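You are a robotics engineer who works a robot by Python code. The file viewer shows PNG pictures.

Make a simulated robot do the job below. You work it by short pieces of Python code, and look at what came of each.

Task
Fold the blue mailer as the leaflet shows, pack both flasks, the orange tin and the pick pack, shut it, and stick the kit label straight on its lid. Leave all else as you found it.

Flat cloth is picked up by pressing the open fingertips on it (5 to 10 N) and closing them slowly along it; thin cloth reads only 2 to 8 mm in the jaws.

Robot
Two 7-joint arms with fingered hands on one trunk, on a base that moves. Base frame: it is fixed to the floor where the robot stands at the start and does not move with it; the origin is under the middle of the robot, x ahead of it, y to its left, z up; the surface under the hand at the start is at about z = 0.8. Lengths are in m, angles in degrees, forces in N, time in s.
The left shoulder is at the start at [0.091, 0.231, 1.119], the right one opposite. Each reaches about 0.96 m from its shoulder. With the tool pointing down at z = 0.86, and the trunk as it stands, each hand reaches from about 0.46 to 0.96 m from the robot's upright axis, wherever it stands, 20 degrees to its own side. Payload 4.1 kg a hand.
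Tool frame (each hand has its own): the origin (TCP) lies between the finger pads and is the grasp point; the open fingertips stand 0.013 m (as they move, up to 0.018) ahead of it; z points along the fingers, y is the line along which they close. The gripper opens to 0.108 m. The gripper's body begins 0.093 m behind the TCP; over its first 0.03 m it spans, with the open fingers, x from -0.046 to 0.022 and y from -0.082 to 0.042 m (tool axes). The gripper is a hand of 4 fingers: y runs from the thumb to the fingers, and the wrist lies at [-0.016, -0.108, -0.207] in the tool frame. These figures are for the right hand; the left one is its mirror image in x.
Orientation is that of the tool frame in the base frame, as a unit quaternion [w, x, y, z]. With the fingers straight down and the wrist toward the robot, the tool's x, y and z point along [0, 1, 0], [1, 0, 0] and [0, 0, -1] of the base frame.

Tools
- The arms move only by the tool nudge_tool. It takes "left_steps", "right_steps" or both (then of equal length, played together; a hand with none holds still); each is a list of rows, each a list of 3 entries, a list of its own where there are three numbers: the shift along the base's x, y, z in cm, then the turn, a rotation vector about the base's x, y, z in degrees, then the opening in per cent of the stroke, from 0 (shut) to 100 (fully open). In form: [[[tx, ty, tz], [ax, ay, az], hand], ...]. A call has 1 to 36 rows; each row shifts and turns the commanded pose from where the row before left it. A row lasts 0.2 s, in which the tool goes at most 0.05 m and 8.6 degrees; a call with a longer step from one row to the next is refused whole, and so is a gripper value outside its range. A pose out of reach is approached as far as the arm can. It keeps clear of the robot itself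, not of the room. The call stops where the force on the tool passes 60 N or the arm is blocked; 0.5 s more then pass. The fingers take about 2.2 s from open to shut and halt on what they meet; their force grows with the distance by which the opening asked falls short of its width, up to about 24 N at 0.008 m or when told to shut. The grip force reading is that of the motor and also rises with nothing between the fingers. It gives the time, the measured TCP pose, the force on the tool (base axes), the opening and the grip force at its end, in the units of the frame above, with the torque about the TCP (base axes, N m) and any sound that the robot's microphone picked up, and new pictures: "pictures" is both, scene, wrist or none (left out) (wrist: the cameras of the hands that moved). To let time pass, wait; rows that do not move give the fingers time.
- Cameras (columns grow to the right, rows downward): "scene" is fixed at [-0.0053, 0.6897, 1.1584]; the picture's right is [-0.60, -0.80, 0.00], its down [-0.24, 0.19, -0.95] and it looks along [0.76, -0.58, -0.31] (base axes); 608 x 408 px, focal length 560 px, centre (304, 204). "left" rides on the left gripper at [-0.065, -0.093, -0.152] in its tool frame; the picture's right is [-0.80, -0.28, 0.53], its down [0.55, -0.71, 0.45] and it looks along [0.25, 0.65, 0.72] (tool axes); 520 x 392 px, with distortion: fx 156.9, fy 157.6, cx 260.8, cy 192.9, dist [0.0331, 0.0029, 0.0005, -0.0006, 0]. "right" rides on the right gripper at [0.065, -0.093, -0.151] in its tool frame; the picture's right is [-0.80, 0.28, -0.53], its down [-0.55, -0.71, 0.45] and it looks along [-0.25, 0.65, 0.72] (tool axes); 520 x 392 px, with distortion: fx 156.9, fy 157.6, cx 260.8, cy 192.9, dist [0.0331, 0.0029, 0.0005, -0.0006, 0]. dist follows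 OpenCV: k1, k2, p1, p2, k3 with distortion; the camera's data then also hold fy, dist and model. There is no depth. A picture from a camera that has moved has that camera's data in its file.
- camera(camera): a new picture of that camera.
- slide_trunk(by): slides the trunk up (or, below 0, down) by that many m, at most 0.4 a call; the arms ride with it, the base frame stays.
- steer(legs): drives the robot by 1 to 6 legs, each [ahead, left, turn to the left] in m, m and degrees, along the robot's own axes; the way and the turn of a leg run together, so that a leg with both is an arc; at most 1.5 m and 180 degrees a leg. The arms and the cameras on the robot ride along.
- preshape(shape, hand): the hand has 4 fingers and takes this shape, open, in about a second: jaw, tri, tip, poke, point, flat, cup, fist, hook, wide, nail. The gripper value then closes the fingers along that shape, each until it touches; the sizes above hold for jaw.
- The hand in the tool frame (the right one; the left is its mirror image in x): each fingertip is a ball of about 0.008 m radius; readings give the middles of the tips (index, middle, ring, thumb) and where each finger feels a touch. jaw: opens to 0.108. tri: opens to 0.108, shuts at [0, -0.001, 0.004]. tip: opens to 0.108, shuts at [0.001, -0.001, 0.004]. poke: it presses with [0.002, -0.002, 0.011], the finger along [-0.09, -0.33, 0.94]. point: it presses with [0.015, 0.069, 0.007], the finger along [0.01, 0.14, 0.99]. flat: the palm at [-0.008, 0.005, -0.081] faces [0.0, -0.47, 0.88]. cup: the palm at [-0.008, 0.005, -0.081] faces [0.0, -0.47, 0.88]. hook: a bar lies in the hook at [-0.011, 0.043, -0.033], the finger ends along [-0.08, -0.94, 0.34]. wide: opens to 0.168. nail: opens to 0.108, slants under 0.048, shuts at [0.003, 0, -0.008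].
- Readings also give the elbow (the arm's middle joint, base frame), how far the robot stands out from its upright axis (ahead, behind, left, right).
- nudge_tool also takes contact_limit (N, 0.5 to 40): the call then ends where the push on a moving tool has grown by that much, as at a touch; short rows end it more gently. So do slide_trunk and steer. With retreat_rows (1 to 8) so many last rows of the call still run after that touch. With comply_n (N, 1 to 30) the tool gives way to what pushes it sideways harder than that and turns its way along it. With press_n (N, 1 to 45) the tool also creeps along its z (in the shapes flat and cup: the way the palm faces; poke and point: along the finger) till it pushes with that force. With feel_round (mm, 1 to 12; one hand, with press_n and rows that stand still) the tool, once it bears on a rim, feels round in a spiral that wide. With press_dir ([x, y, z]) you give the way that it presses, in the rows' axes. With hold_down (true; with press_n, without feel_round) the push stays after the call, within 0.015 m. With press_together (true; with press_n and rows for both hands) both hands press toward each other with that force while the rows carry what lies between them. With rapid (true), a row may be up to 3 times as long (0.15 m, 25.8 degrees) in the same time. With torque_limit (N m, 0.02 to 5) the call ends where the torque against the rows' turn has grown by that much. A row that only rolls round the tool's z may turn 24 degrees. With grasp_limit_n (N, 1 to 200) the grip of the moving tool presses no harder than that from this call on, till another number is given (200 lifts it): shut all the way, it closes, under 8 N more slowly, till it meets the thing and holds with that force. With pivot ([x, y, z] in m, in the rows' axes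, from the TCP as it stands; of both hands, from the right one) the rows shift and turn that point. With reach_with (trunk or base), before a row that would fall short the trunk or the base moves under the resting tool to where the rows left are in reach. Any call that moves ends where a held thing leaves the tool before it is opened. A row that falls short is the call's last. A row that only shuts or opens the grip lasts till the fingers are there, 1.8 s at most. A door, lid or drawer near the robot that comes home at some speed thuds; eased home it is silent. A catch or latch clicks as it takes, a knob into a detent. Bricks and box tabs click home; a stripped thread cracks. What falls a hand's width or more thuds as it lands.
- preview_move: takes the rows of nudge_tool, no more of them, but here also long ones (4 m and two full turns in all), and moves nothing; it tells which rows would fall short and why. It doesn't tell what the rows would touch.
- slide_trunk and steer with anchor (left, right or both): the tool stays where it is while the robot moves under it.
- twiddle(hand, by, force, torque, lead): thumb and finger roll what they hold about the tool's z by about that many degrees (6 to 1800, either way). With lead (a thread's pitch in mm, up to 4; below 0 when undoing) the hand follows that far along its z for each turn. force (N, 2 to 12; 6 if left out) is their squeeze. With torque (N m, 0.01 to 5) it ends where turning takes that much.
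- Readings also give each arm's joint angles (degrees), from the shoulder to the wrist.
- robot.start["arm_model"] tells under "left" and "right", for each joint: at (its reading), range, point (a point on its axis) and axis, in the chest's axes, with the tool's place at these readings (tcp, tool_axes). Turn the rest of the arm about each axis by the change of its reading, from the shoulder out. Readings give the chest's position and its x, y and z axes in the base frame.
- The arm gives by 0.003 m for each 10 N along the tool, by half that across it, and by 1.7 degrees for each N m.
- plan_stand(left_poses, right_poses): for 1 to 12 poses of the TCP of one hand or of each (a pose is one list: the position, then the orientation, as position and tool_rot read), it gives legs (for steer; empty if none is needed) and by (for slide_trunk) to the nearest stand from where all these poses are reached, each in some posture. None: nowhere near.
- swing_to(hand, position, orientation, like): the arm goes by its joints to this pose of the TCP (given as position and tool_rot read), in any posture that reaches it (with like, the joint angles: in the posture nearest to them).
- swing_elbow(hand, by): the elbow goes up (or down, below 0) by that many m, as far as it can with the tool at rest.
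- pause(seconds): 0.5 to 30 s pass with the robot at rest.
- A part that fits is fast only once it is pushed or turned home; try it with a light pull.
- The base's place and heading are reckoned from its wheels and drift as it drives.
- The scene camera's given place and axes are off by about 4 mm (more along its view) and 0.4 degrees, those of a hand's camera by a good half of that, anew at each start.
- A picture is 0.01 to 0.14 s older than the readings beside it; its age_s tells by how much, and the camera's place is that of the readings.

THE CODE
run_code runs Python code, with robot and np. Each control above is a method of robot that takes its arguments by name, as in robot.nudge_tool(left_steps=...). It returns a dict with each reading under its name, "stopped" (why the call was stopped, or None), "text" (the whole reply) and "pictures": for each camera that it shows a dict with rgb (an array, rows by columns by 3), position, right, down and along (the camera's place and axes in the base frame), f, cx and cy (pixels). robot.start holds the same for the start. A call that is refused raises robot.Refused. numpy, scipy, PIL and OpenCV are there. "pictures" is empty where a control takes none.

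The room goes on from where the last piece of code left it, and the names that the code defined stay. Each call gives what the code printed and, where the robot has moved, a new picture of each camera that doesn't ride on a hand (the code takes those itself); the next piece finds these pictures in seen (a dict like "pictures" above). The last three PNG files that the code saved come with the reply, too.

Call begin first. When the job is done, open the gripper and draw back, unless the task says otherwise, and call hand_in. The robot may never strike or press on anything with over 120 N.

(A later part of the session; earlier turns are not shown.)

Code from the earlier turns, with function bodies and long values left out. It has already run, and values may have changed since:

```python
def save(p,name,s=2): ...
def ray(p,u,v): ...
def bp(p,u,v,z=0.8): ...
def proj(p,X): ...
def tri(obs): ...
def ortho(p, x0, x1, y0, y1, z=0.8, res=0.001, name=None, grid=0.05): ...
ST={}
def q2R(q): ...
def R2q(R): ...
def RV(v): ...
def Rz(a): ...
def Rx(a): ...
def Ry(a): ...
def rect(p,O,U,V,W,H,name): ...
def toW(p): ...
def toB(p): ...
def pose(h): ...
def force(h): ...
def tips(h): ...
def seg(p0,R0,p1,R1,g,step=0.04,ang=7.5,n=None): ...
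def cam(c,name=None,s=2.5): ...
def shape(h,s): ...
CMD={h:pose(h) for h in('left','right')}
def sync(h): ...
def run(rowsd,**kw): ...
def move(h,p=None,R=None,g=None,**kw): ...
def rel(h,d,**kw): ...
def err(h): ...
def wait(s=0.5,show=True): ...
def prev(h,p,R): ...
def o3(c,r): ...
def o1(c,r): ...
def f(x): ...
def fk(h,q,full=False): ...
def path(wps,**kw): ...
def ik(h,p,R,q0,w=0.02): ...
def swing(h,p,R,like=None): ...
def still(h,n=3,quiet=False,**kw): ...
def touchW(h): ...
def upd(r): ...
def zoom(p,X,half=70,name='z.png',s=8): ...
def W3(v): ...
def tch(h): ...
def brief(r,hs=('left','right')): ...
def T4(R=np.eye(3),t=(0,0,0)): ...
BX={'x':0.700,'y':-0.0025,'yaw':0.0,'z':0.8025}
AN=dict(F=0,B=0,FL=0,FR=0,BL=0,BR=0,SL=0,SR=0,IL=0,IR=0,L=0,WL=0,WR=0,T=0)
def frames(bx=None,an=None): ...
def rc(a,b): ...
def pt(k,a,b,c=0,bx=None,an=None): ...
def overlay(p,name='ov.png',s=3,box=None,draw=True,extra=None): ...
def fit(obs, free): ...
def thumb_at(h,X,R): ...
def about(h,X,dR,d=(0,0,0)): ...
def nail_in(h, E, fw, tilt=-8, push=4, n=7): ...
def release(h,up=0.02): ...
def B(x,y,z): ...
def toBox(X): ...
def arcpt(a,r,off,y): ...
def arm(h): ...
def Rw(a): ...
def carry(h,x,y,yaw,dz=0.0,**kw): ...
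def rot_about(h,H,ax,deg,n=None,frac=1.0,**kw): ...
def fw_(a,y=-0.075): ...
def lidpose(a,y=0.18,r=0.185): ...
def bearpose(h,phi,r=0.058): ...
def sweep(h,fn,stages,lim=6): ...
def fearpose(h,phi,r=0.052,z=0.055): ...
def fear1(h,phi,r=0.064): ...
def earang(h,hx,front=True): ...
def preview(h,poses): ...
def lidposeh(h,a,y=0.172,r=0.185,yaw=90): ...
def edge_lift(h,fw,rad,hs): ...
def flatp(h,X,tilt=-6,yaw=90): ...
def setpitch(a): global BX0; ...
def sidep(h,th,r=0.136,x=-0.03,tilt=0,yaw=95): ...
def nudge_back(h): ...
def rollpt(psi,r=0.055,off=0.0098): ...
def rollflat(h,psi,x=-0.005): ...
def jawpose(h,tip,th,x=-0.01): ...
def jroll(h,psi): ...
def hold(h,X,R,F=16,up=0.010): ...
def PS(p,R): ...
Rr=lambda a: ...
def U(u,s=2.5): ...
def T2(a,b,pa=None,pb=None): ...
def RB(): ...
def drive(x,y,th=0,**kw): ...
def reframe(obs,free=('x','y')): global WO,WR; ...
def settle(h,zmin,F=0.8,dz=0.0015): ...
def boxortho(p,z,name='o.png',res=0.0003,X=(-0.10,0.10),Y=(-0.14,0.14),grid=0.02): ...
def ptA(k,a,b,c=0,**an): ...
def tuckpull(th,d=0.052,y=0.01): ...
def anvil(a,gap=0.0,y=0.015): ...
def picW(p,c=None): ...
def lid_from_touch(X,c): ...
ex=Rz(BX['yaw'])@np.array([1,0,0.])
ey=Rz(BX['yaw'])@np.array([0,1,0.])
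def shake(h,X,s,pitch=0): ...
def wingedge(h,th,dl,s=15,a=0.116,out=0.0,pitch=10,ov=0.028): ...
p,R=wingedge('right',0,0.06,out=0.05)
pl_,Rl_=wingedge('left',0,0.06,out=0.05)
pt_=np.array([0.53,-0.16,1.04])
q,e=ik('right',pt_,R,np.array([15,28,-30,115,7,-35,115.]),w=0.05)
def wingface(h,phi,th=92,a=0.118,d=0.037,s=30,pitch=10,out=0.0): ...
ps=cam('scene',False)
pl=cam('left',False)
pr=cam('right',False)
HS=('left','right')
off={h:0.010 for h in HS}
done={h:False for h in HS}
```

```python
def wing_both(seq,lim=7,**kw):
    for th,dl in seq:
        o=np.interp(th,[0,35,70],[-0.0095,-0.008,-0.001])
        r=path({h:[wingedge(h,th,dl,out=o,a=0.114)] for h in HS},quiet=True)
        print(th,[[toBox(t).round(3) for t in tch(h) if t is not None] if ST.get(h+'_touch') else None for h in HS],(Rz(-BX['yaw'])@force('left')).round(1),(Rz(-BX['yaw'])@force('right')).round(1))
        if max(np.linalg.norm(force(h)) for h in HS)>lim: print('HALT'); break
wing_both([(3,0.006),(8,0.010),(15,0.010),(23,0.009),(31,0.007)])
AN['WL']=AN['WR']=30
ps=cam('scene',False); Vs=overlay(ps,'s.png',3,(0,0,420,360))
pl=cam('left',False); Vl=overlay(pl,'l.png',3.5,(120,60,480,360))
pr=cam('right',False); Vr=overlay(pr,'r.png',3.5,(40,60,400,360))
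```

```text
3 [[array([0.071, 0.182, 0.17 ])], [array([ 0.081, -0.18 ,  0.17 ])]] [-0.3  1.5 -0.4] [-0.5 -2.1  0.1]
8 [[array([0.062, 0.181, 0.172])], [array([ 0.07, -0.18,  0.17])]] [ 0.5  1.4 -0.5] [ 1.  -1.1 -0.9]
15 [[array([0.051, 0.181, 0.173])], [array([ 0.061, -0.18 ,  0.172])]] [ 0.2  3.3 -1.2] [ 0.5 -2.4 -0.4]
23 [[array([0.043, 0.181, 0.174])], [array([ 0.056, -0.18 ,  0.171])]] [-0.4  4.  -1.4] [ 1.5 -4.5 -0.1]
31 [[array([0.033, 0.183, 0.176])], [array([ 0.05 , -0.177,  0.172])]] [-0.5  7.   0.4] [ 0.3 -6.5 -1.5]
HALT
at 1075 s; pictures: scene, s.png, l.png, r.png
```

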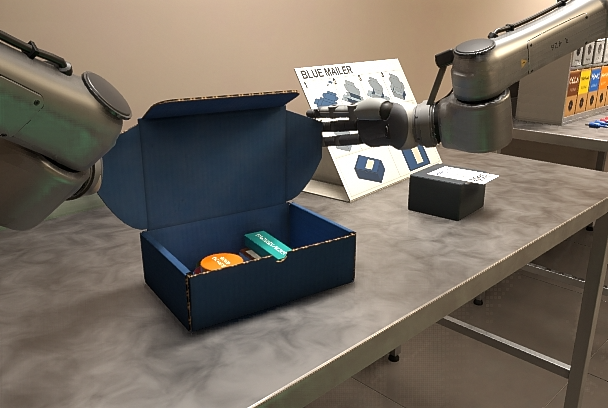

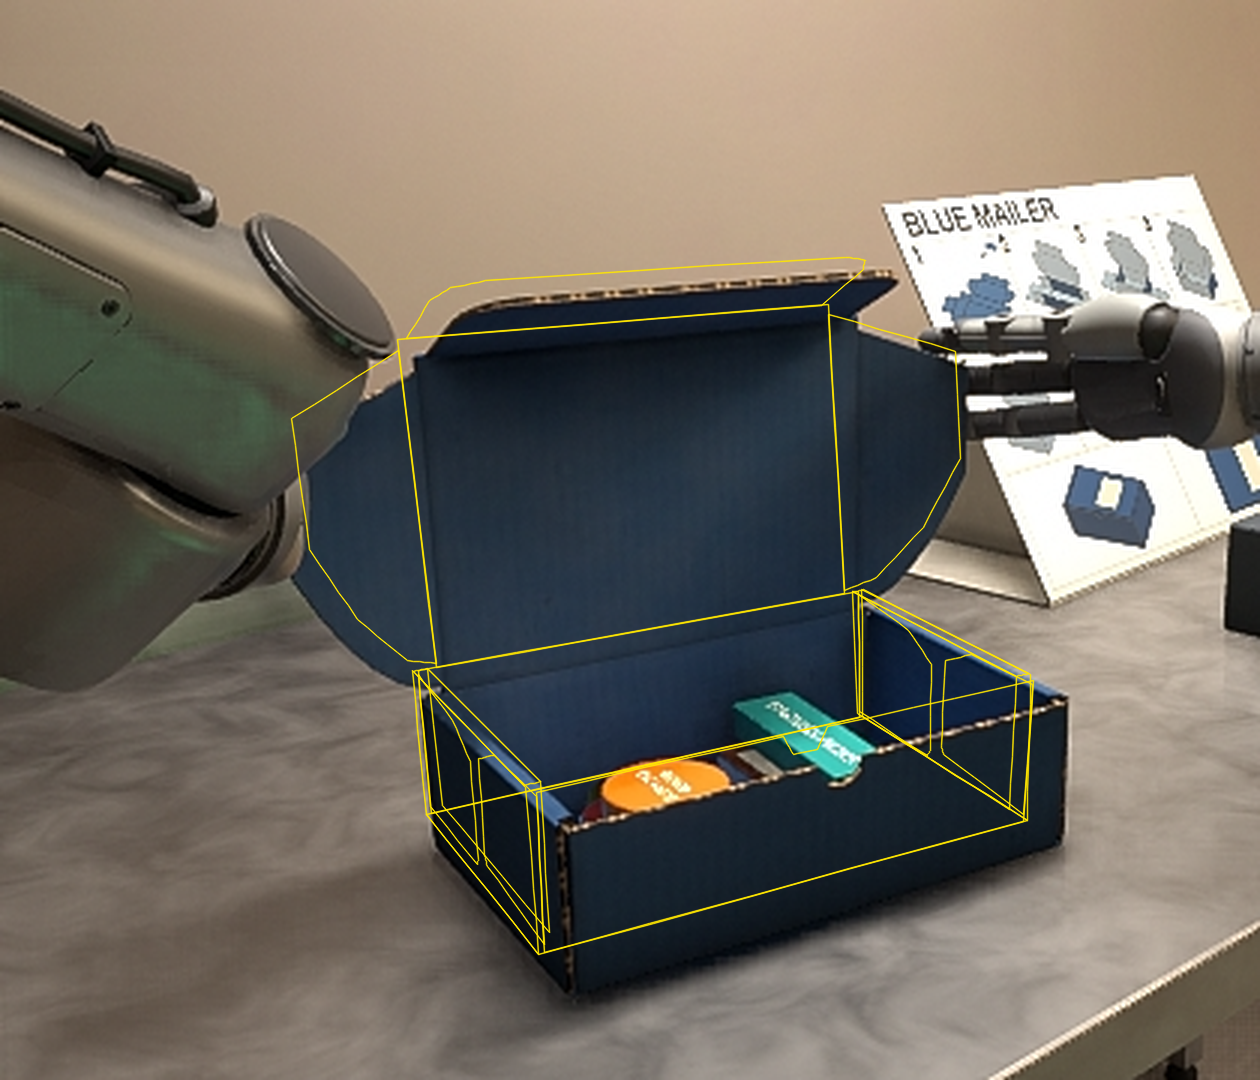

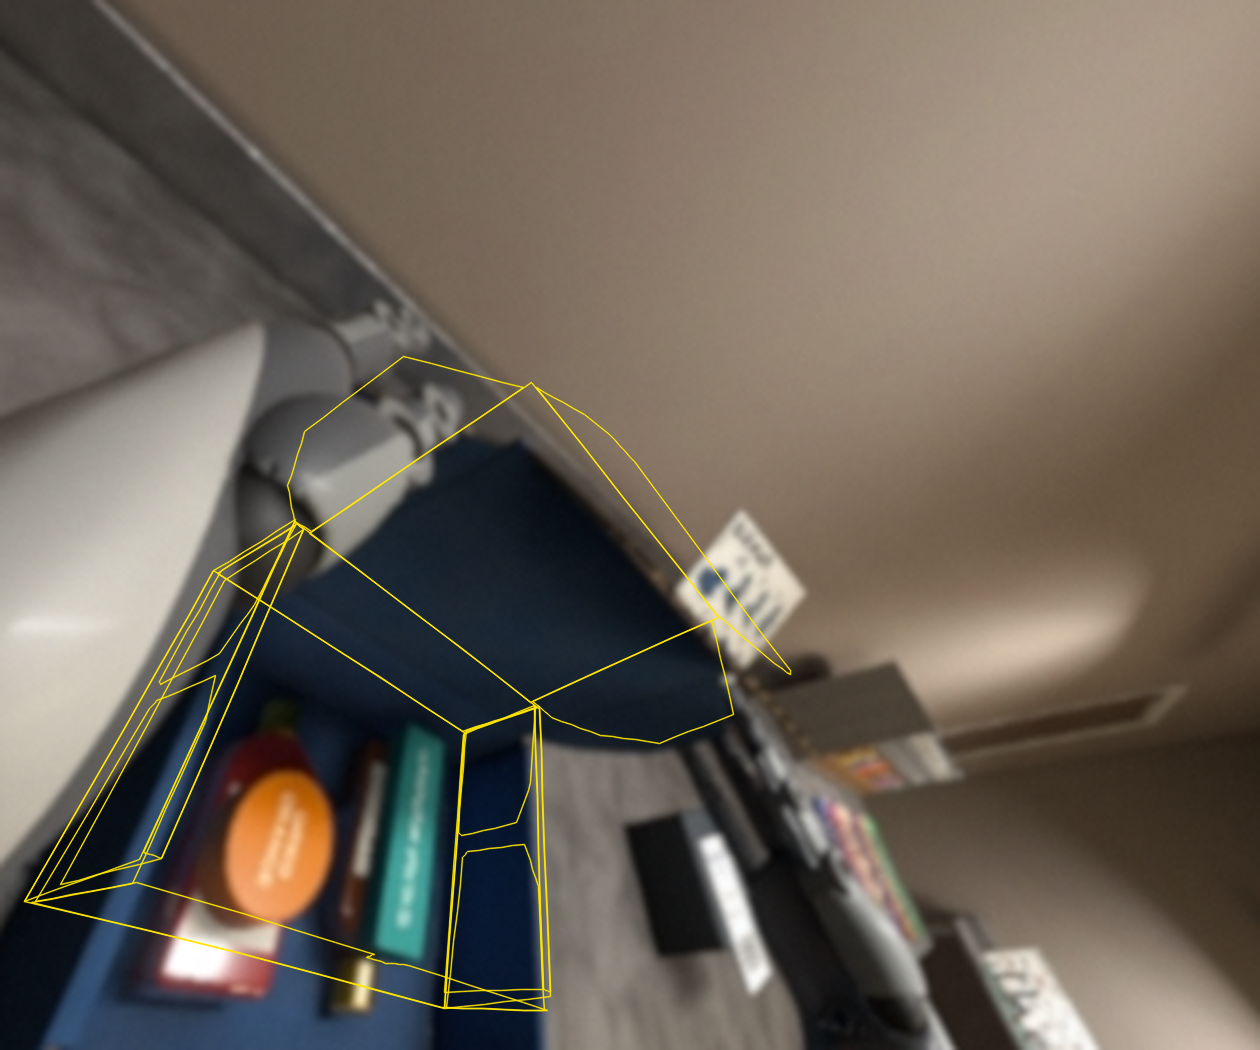

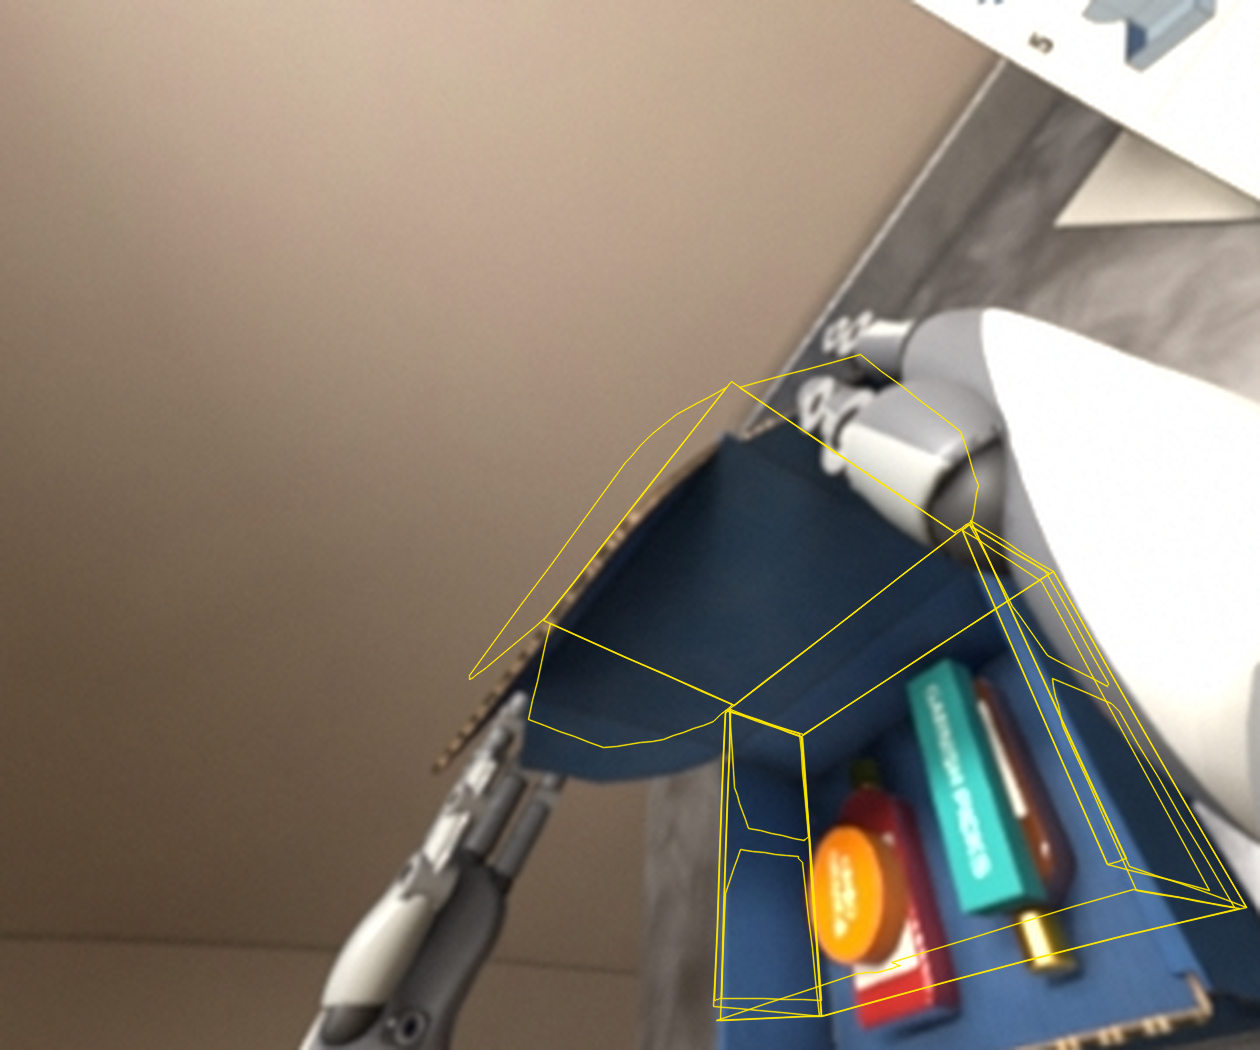

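```python
AN['WL']=AN['WR']=10
fit([(Vs,'base',-0.081,0.1255,571,995),(Vs,'base',-0.081,-0.1255,1061,845),(Vs,'F',0.076,-0.123,566,827),(Vs,'F',0.076,0.123,1066,698),(Vs,'SL',0.0765,-0.081,421,692),(Vs,'base',0.081,0.1255,434,849),(Vs,'L',0.158,-0.114,857,314),(Vs,'L',0.158,0.114,413,355),(Vs,'WR',0.067,0.127,967,362),
 (Vr,'F',0.076,0.123,1203,1010),(Vr,'WL',0.067,-0.127,520,765),(Vr,'L',0.158,-0.114,727,436),(Vl,'L',0.158,0.114,520,440)],['x','y','yaw','L','WL','WR'])
ex=Rz(BX['yaw'])@np.array([1,0,0.]); ey=Rz(BX['yaw'])@np.array([0,1,0.])
Li=np.linalg.inv(frames()['L'])
for h in HS: print([(Li@np.r_[t,1])[:3].round(4) for t in tch(h) if t is not None],[(Li@np.r_[t,1])[:3].round(4) for t in tips(h)],np.array(ST[h+'_fingertips']))
Vs=overlay(ps,'s.png',3,(0,0,420,360))
```

```text
{'x': 630.0, 'y': 71.8, 'yaw': -10.6, 'L': -0.9, 'WL': 4.0, 'WR': 2.5} res [ 0.3 -0.4 -0.1 -1.5  1.8 -0.5  0.8 -0.1  0.4  1.3  0.9 -1.2  0.1 -0.1  1.1 -0.  -0.1  0.3 -2.9  1.  -0.9 -0.3 -2.2  1.1  2.2 -1.9]
[array([0.0978, 0.1778, 0.0076])] [array([ 0.1403,  0.1653, -0.028 ]), array([ 0.115 ,  0.163 , -0.0353]), array([ 0.0925,  0.1696, -0.0228]), array([0.1494, 0.1543, 0.0199])] [[-0.013   0.1042 -0.0271]
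 [ 0.0106  0.1147 -0.0216]
 [ 0.0351  0.1083 -0.0298]
 [-0.0137  0.0542 -0.0293]]
[array([ 0.0932, -0.1827,  0.0046])] [array([ 0.1379, -0.1755, -0.0154]), array([ 0.1139, -0.1766, -0.0241]), array([ 0.0905, -0.1812, -0.0102]), array([ 0.1482, -0.1651,  0.031 ])] [[ 0.0122  0.101  -0.0237]
 [-0.0099  0.1134 -0.0204]
 [-0.0353  0.1059 -0.0281]
 [ 0.0143  0.0529 -0.0304]]
at 1075 s; pictures: s.png
```

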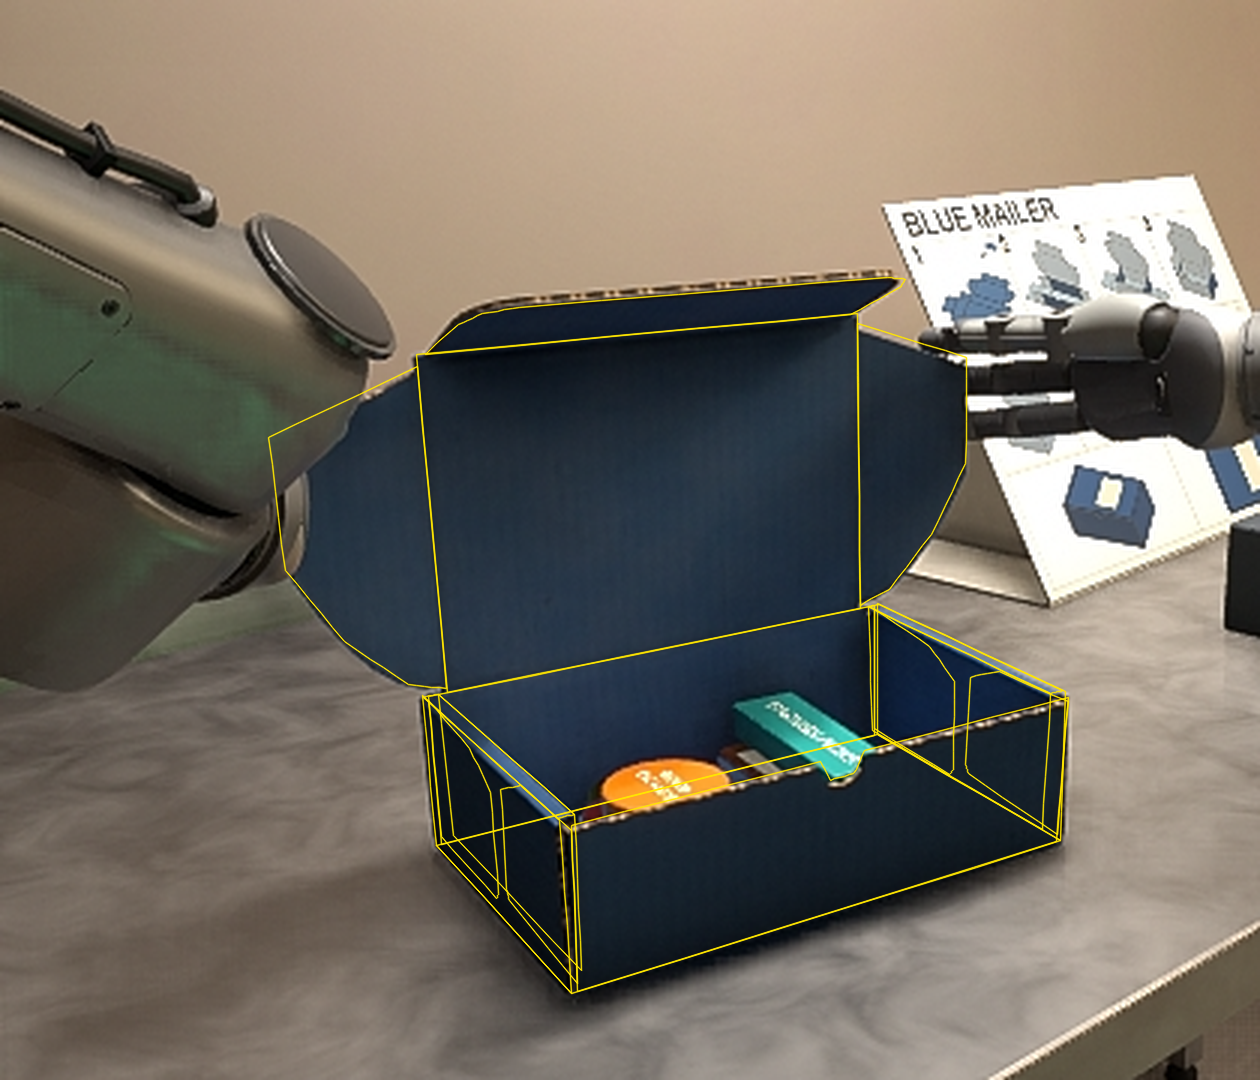

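```python
def rep():
    print([[toBox(t).round(3) for t in tch(h) if t is not None] if ST.get(h+'_touch') else None for h in HS],(Rz(-BX['yaw'])@force('left')).round(1),(Rz(-BX['yaw'])@force('right')).round(1))
for k in range(5):
    path({'left':[(CMD['left'][0]-ey*0.002-ex*0.003-[0,0,0.0005],None)],'right':[(CMD['right'][0]+ey*0.002-ex*0.003-[0,0,0.0005],None)]},quiet=True); rep()
    f=[abs(force(h)@ey) for h in HS]
    if max(f)>14 or (k>0 and max(f)<6): break
ps=cam('scene',False); Vs=overlay(ps,'s.png',3,(0,0,420,360),draw=False)
pr=cam('right',False); Vr=overlay(pr,'r.png',3.5,(40,60,400,360),draw=False)
```

```text
[[array([0.057, 0.178, 0.178])], [array([ 0.07 , -0.18 ,  0.194]), array([ 0.072, -0.18 ,  0.171])]] [ 0.5  6.2 -0.2] [-0.2 -7.9  1.1]
[[array([0.055, 0.174, 0.179])], [array([ 0.067, -0.177,  0.171])]] [-0.9  6.7  1. ] [-0.5 -7.3  0.4]
[[array([0.052, 0.173, 0.18 ])], [array([ 0.063, -0.173,  0.173])]] [0.1 5.3 0.8] [-1.3 -7.  -0.1]
[[array([0.048, 0.171, 0.179])], [array([ 0.059, -0.17 ,  0.171])]] [-0.2  2.6  1. ] [-0.8 -3.5  0.8]
at 1078 s; pictures: scene, s.png, r.png
```

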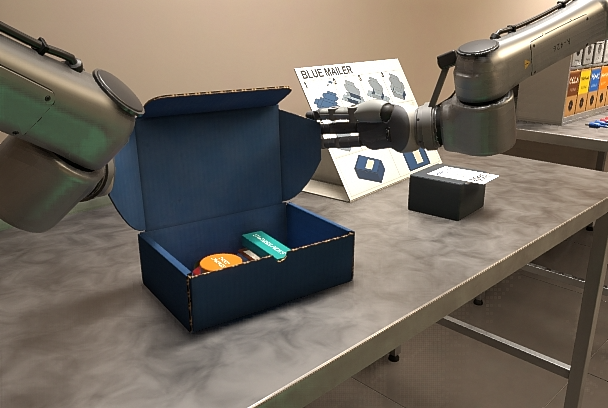

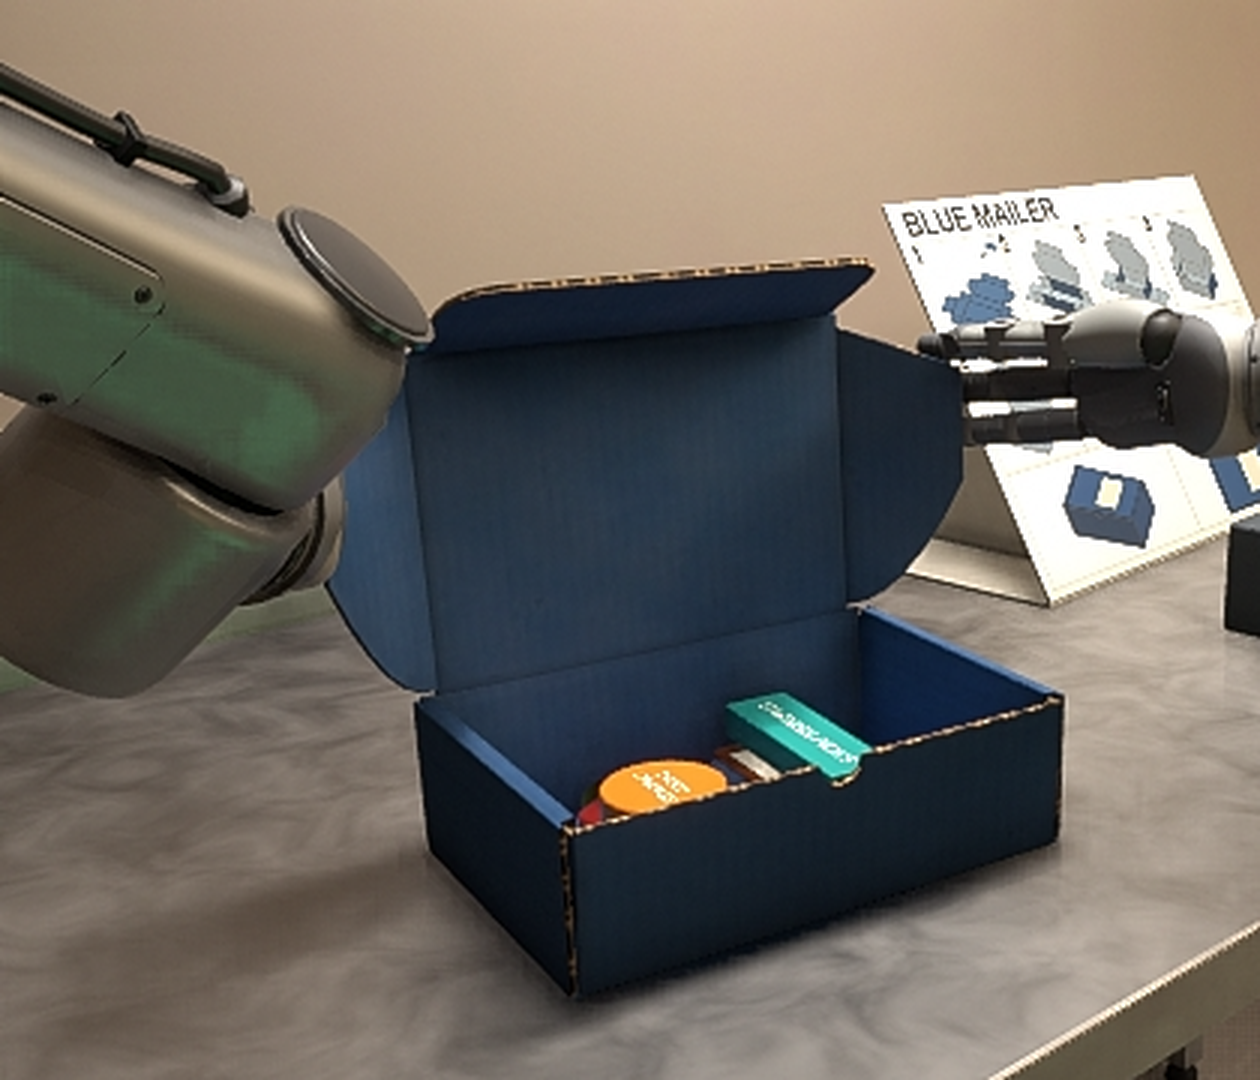

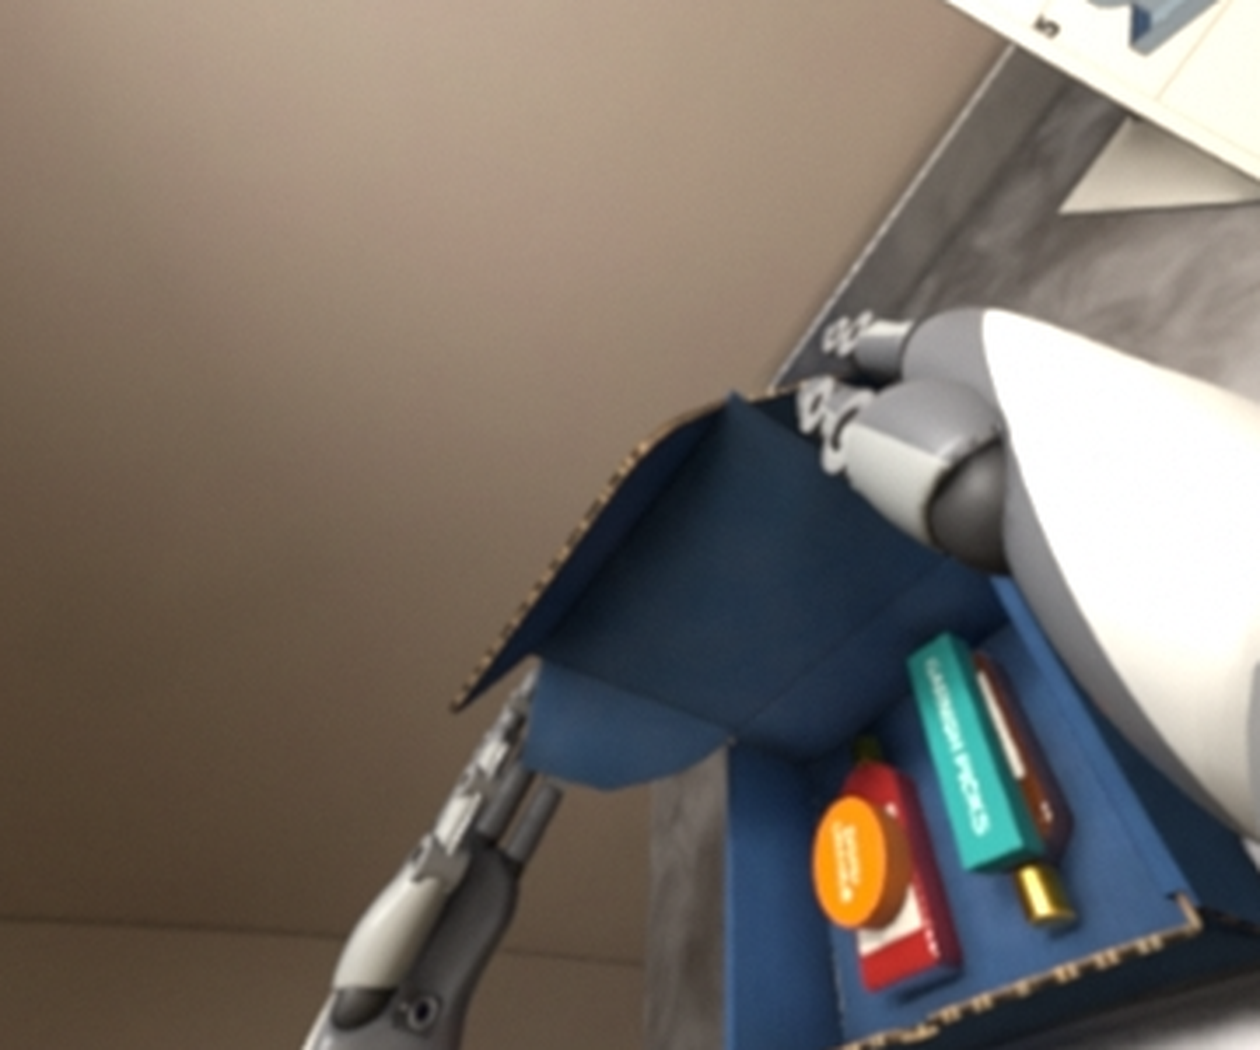

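```python
AN['WL']=AN['WR']=30; AN['T']=65
fit([(Vs,'base',-0.081,0.1255,573,995),(Vs,'base',-0.081,-0.1255,1056,843),(Vs,'F',0.076,-0.123,568,831),(Vs,'F',0.076,0.123,1061,697),(Vs,'SL',0.0765,-0.081,415,698),(Vs,'base',0.081,0.1255,428,852),(Vs,'L',0.158,-0.114,835,314),(Vs,'WR',0.067,0.127,961,368),
 (Vr,'F',0.076,0.123,1194,927),(Vr,'WL',0.067,-0.127,523,767),(Vr,'L',0.158,-0.114,733,392),(Vr,'WL',0,-0.153,537,655)],['x','y','yaw','L','WL','WR'])
ex=Rz(BX['yaw'])@np.array([1,0,0.]); ey=Rz(BX['yaw'])@np.array([0,1,0.])
Li=np.linalg.inv(frames()['L'])
for h in HS: print([(Li@np.r_[t,1])[:3].round(4) for t in tch(h) if t is not None],[(Li@np.r_[t,1])[:3].round(4) for t in tips(h)], toBox(pose(h)[0]), toBox(wingedge(h,32,0,out=-0.008,a=0.114)[0]))
```

```text
{'x': 630.6, 'y': 73.4, 'yaw': -9.6, 'L': -6.5, 'WL': 35.3, 'WR': 52.2} res [ 0.   0.3  0.3 -1.4  1.6 -1.2  1.2 -0.2  0.7  0.1  1.2 -1.2 -0.5 -0.8  0.1  0.2 -3.2  1.1 -1.  -0.2 -0.7  1.1  1.  -0.1]
[array([0.0973, 0.1686, 0.0393])] [array([ 0.1411,  0.1504, -0.004 ]), array([ 0.1167,  0.1481, -0.0138]), array([ 0.0925,  0.1511, -0.0023]), array([0.1451, 0.1404, 0.0449])] [0.0024 0.0991 0.2208] [-0.0158  0.1117  0.2209]
[array([ 0.0897, -0.1732,  0.0328])] [array([ 0.1362, -0.1689,  0.0149]), array([ 0.1115, -0.1714,  0.0028]), array([ 0.0894, -0.1708,  0.0156]), array([ 0.1418, -0.158 ,  0.0619])] [-0.008  -0.1107  0.2185] [-0.0143 -0.112   0.2201]
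at 1078 s; pictures: none, as the robot has not moved
```

```python
wing_both([(42,0.0),(51,0.002),(60,0.003),(69,0.003)])
phi0=180-AN['B']-AN['L']-2; print(phi0)
for th,s in((78,20),(86,25),(93,30)):
    path({h:[wingface(h,phi0,th,s=s,a=0.116)] for h in HS},quiet=True); print(th,end=' '); rep()
AN['WL']=AN['WR']=90
ps=cam('scene',False); Vs=overlay(ps,'s.png',3,(0,0,420,360))
pl=cam('left',False); Vl=overlay(pl,'l.png',3.5,(120,60,480,360))
pr=cam('right',False); Vr=overlay(pr,'r.png',3.5,(40,60,400,360))
```

```text
42 [[array([0.019, 0.178, 0.179])], [array([ 0.045, -0.163,  0.172])]] [ 0.2  2.3 -1.3] [ 0.8 -2.6  0.3]
51 [[array([0.007, 0.169, 0.181])], [array([ 0.037, -0.16 ,  0.172])]] [ 0.3  2.2 -0.3] [ 1.1 -2.8 -0.8]
60 [[array([0.003, 0.165, 0.205]), array([0.003, 0.164, 0.181])], [array([ 0.03 , -0.154,  0.175])]] [ 0.4  1.3 -0.9] [-0.3 -2.1 -1.3]
69 [[array([-0.004,  0.154,  0.183])], [array([ 0.026, -0.145,  0.177])]] [-0.9  2.4 -0.2] [ 1.1 -2.2 -0.8]
93.69936558759623
78 [[array([0.035, 0.128, 0.176])], [array([ 0.037, -0.126,  0.173])]] [ 0.3  2.9 -0.6] [-0.4 -2.  -0.4]
86 [[array([0.047, 0.124, 0.194]), array([0.019, 0.136, 0.177])], [array([ 0.043, -0.125,  0.218])]] [-0.3  1.7 -0.3] [ 0.3 -2.6  0.1]
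93 [[array([0.042, 0.126, 0.222]), array([0.048, 0.121, 0.196])], [array([ 0.05 , -0.121,  0.195]), array([ 0.037, -0.124,  0.173])]] [0.4 3.4 0.6] [-0.7 -2.7 -0.7]
at 1083 s; pictures: scene, s.png, l.png, r.png
```

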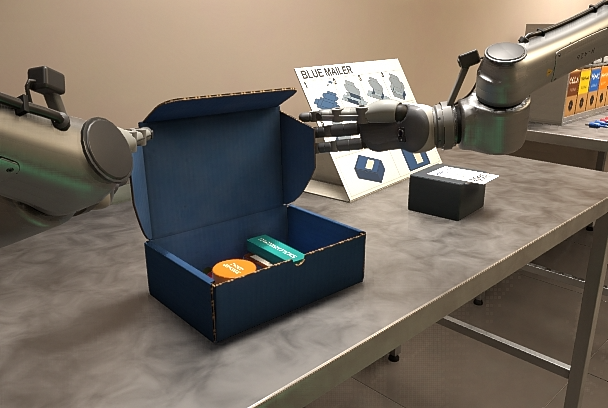

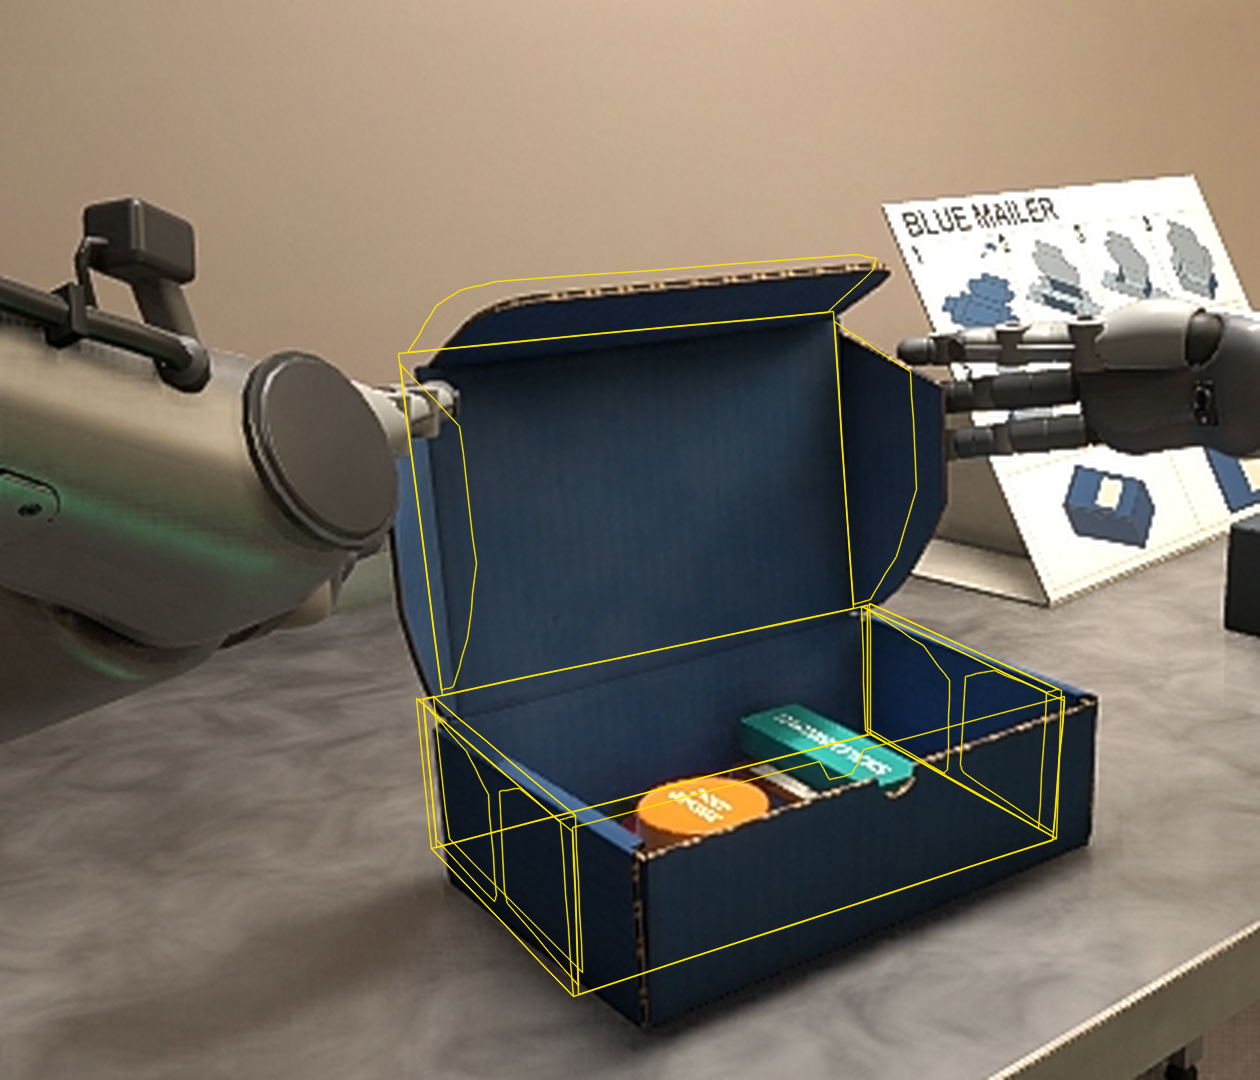

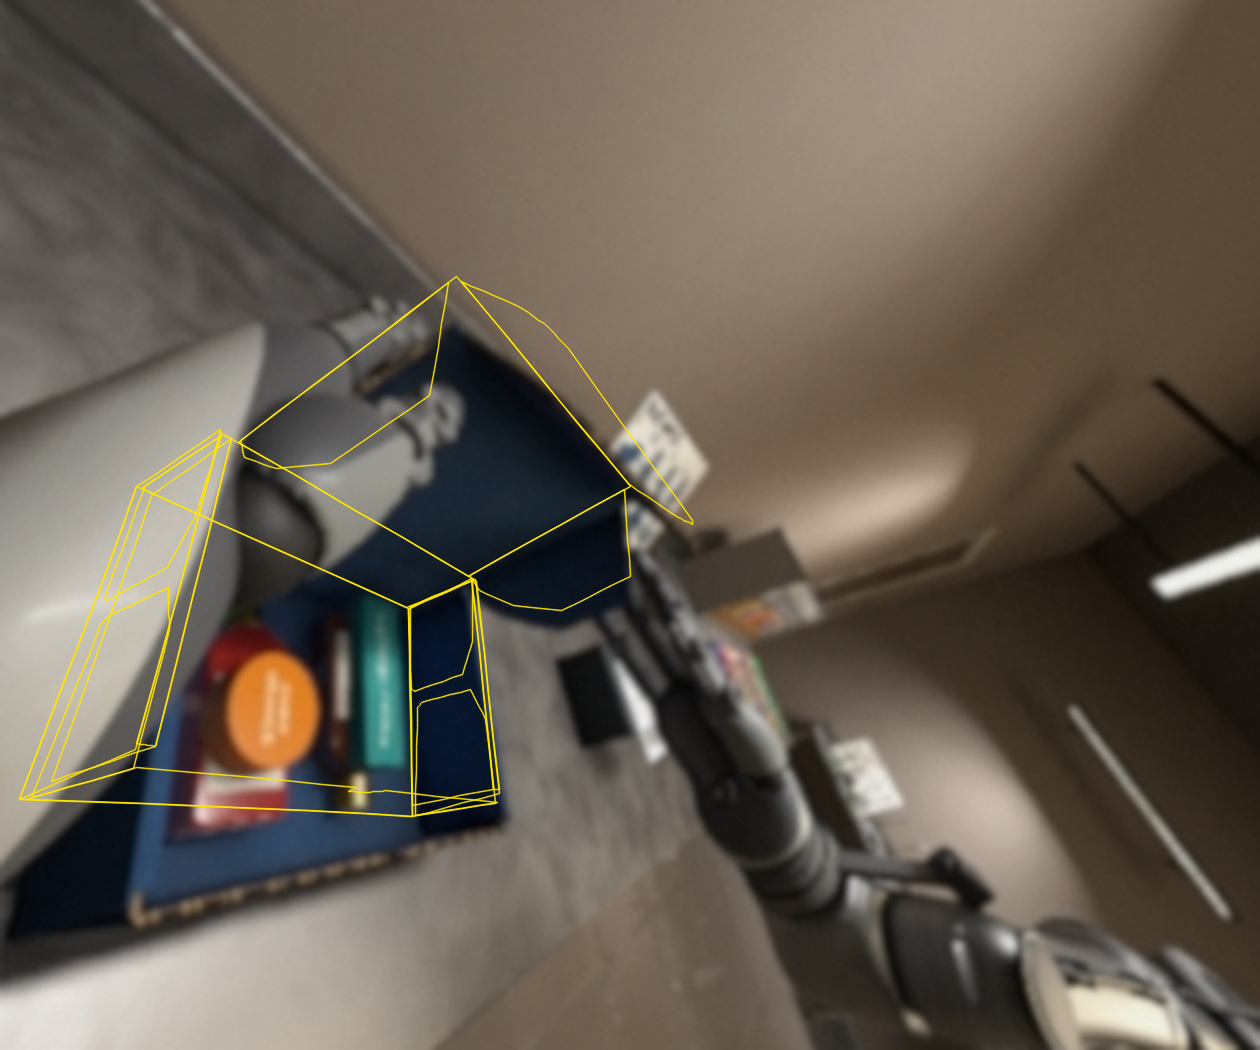

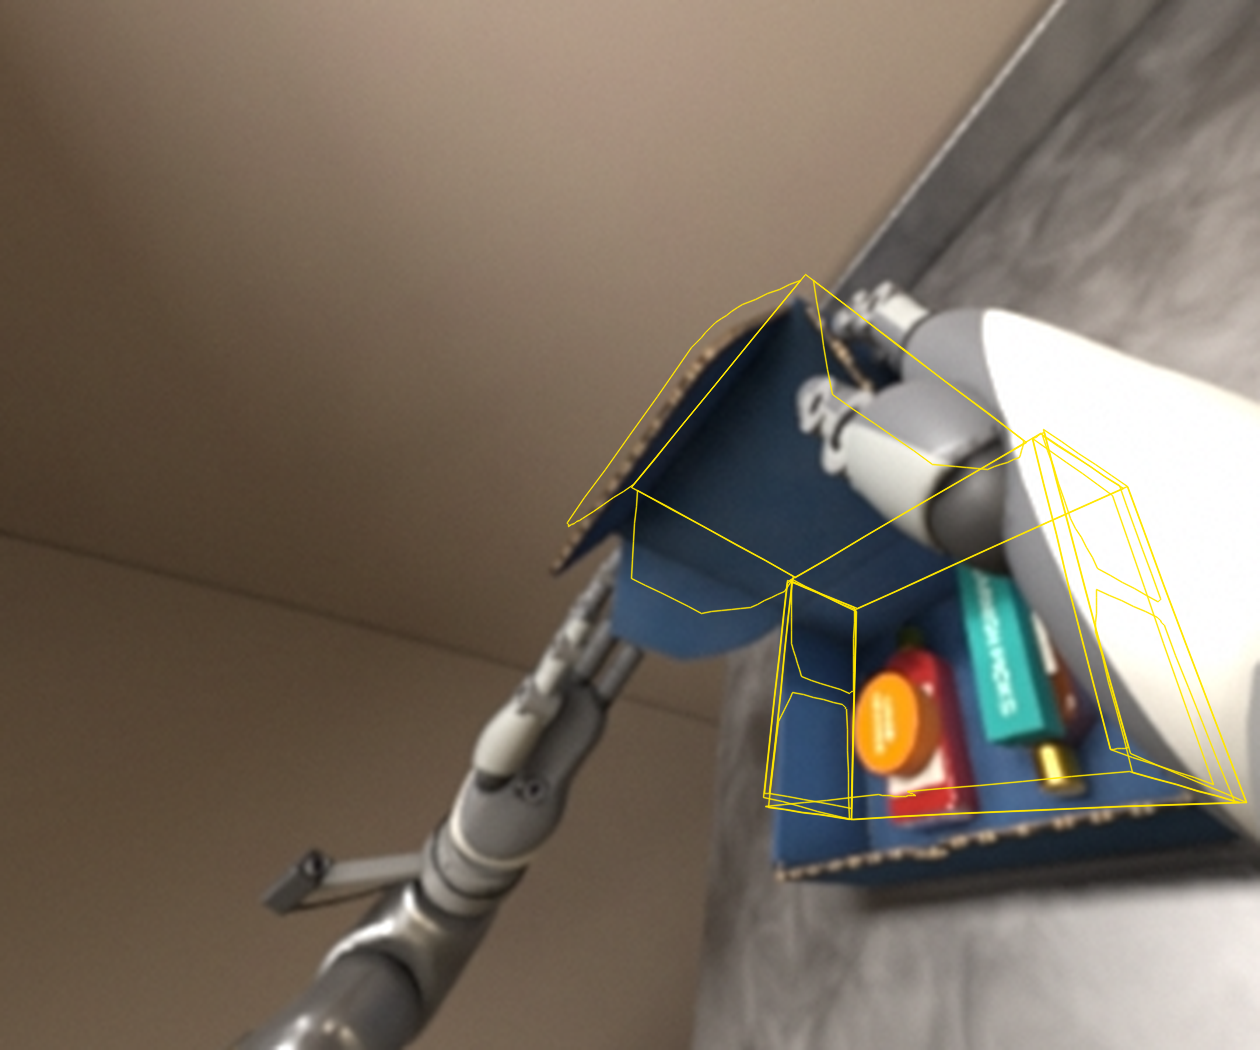

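```python
AN['WL']=AN['WR']=65
fit([(Vs,'base',-0.081,0.1255,644,1026),(Vs,'base',-0.081,-0.1255,1090,845),(Vs,'F',0.076,-0.123,640,857),(Vs,'F',0.076,0.123,1096,699),(Vs,'SL',0.0765,-0.081,436,727),(Vs,'base',0.081,0.1255,449,882),(Vs,'L',0.158,-0.114,835,319),(Vs,'L',0.158,0.114,412,366),(Vs,'WR',0.067,0.127,943,385),
 (Vr,'F',0.076,-0.123,781,875),(Vr,'WL',0.067,-0.127,611,633),(Vr,'L',0.158,-0.114,802,297),(Vr,'WL',0,-0.153,618,536),(Vl,'F',0.076,-0.123,137,917),(Vl,'F',0.076,0.123,505,820),(Vl,'L',0.158,0.114,453,325)],['x','y','yaw','L','WL','WR'])
ex=Rz(BX['yaw'])@np.array([1,0,0.]); ey=Rz(BX['yaw'])@np.array([0,1,0.])
Li=np.linalg.inv(frames()['L'])
for h in HS: print([(Li@np.r_[t,1])[:3].round(4) for t in tch(h) if t is not None],[(Li@np.r_[t,1])[:3].round(4) for t in tips(h)])
```

```text
{'x': 604.6, 'y': 75.3, 'yaw': -3.4, 'L': -6.3, 'WL': 83.1, 'WR': 80.5} res [-0.1  1.5 -0.1 -0.9  2.5 -0.3  1.4  0.1 -0.   0.2  0.5  0.5  0.1 -0.9  0.6  0.4 -0.3 -1.6 -3.6  1.9  1.1  1.4 -2.8  2.1  0.2  0.5  0.1 -4.1  1.2  1.5  0.5
 -2.8]
[array([0.1434, 0.1208, 0.0125]), array([0.1178, 0.1144, 0.0041])] [array([0.1432, 0.1246, 0.0098]), array([0.1186, 0.1199, 0.0005]), array([0.0945, 0.1316, 0.0056]), array([0.1482, 0.131 , 0.0611])]
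[array([ 0.114 , -0.1257,  0.0282]), array([ 0.091 , -0.1277,  0.0391])] [array([ 0.1398, -0.1366,  0.0363]), array([ 0.1141, -0.132 ,  0.0264]), array([ 0.0906, -0.1342,  0.0383]), array([ 0.1452, -0.1303,  0.0879])]
at 1083 s; pictures: none, as the robot has not moved
```

```python
for d in (0.02,0.045):
    path({'left':[(CMD['left'][0]+ey*d,None)],'right':[(CMD['right'][0]-ey*d,None)]},step=0.01,quiet=True); rep()
path({'left':[(CMD['left'][0]+ey*0.04-ex*0.02,None)],'right':[(CMD['right'][0]-ey*0.02-ex*0.02,None)]},quiet=True)
ps=cam('scene',False); Vs=overlay(ps,'s.png',3,(0,0,420,360),draw=False)
pl=cam('left',False); Vl=overlay(pl,'l.png',3.5,(120,60,480,360),draw=False)
pr=cam('right',False); Vr=overlay(pr,'r.png',3.5,(40,60,400,360),draw=False)
```

```text
[None, [array([ 0.027, -0.15 ,  0.177])]] [0.1 0.5 0.4] [-0.  -0.5 -0.4]
[None, None] [-0.4 -0.7  0.6] [-0.5 -0.5  1.1]
at 1087 s; pictures: scene, s.png, l.png, r.png
```

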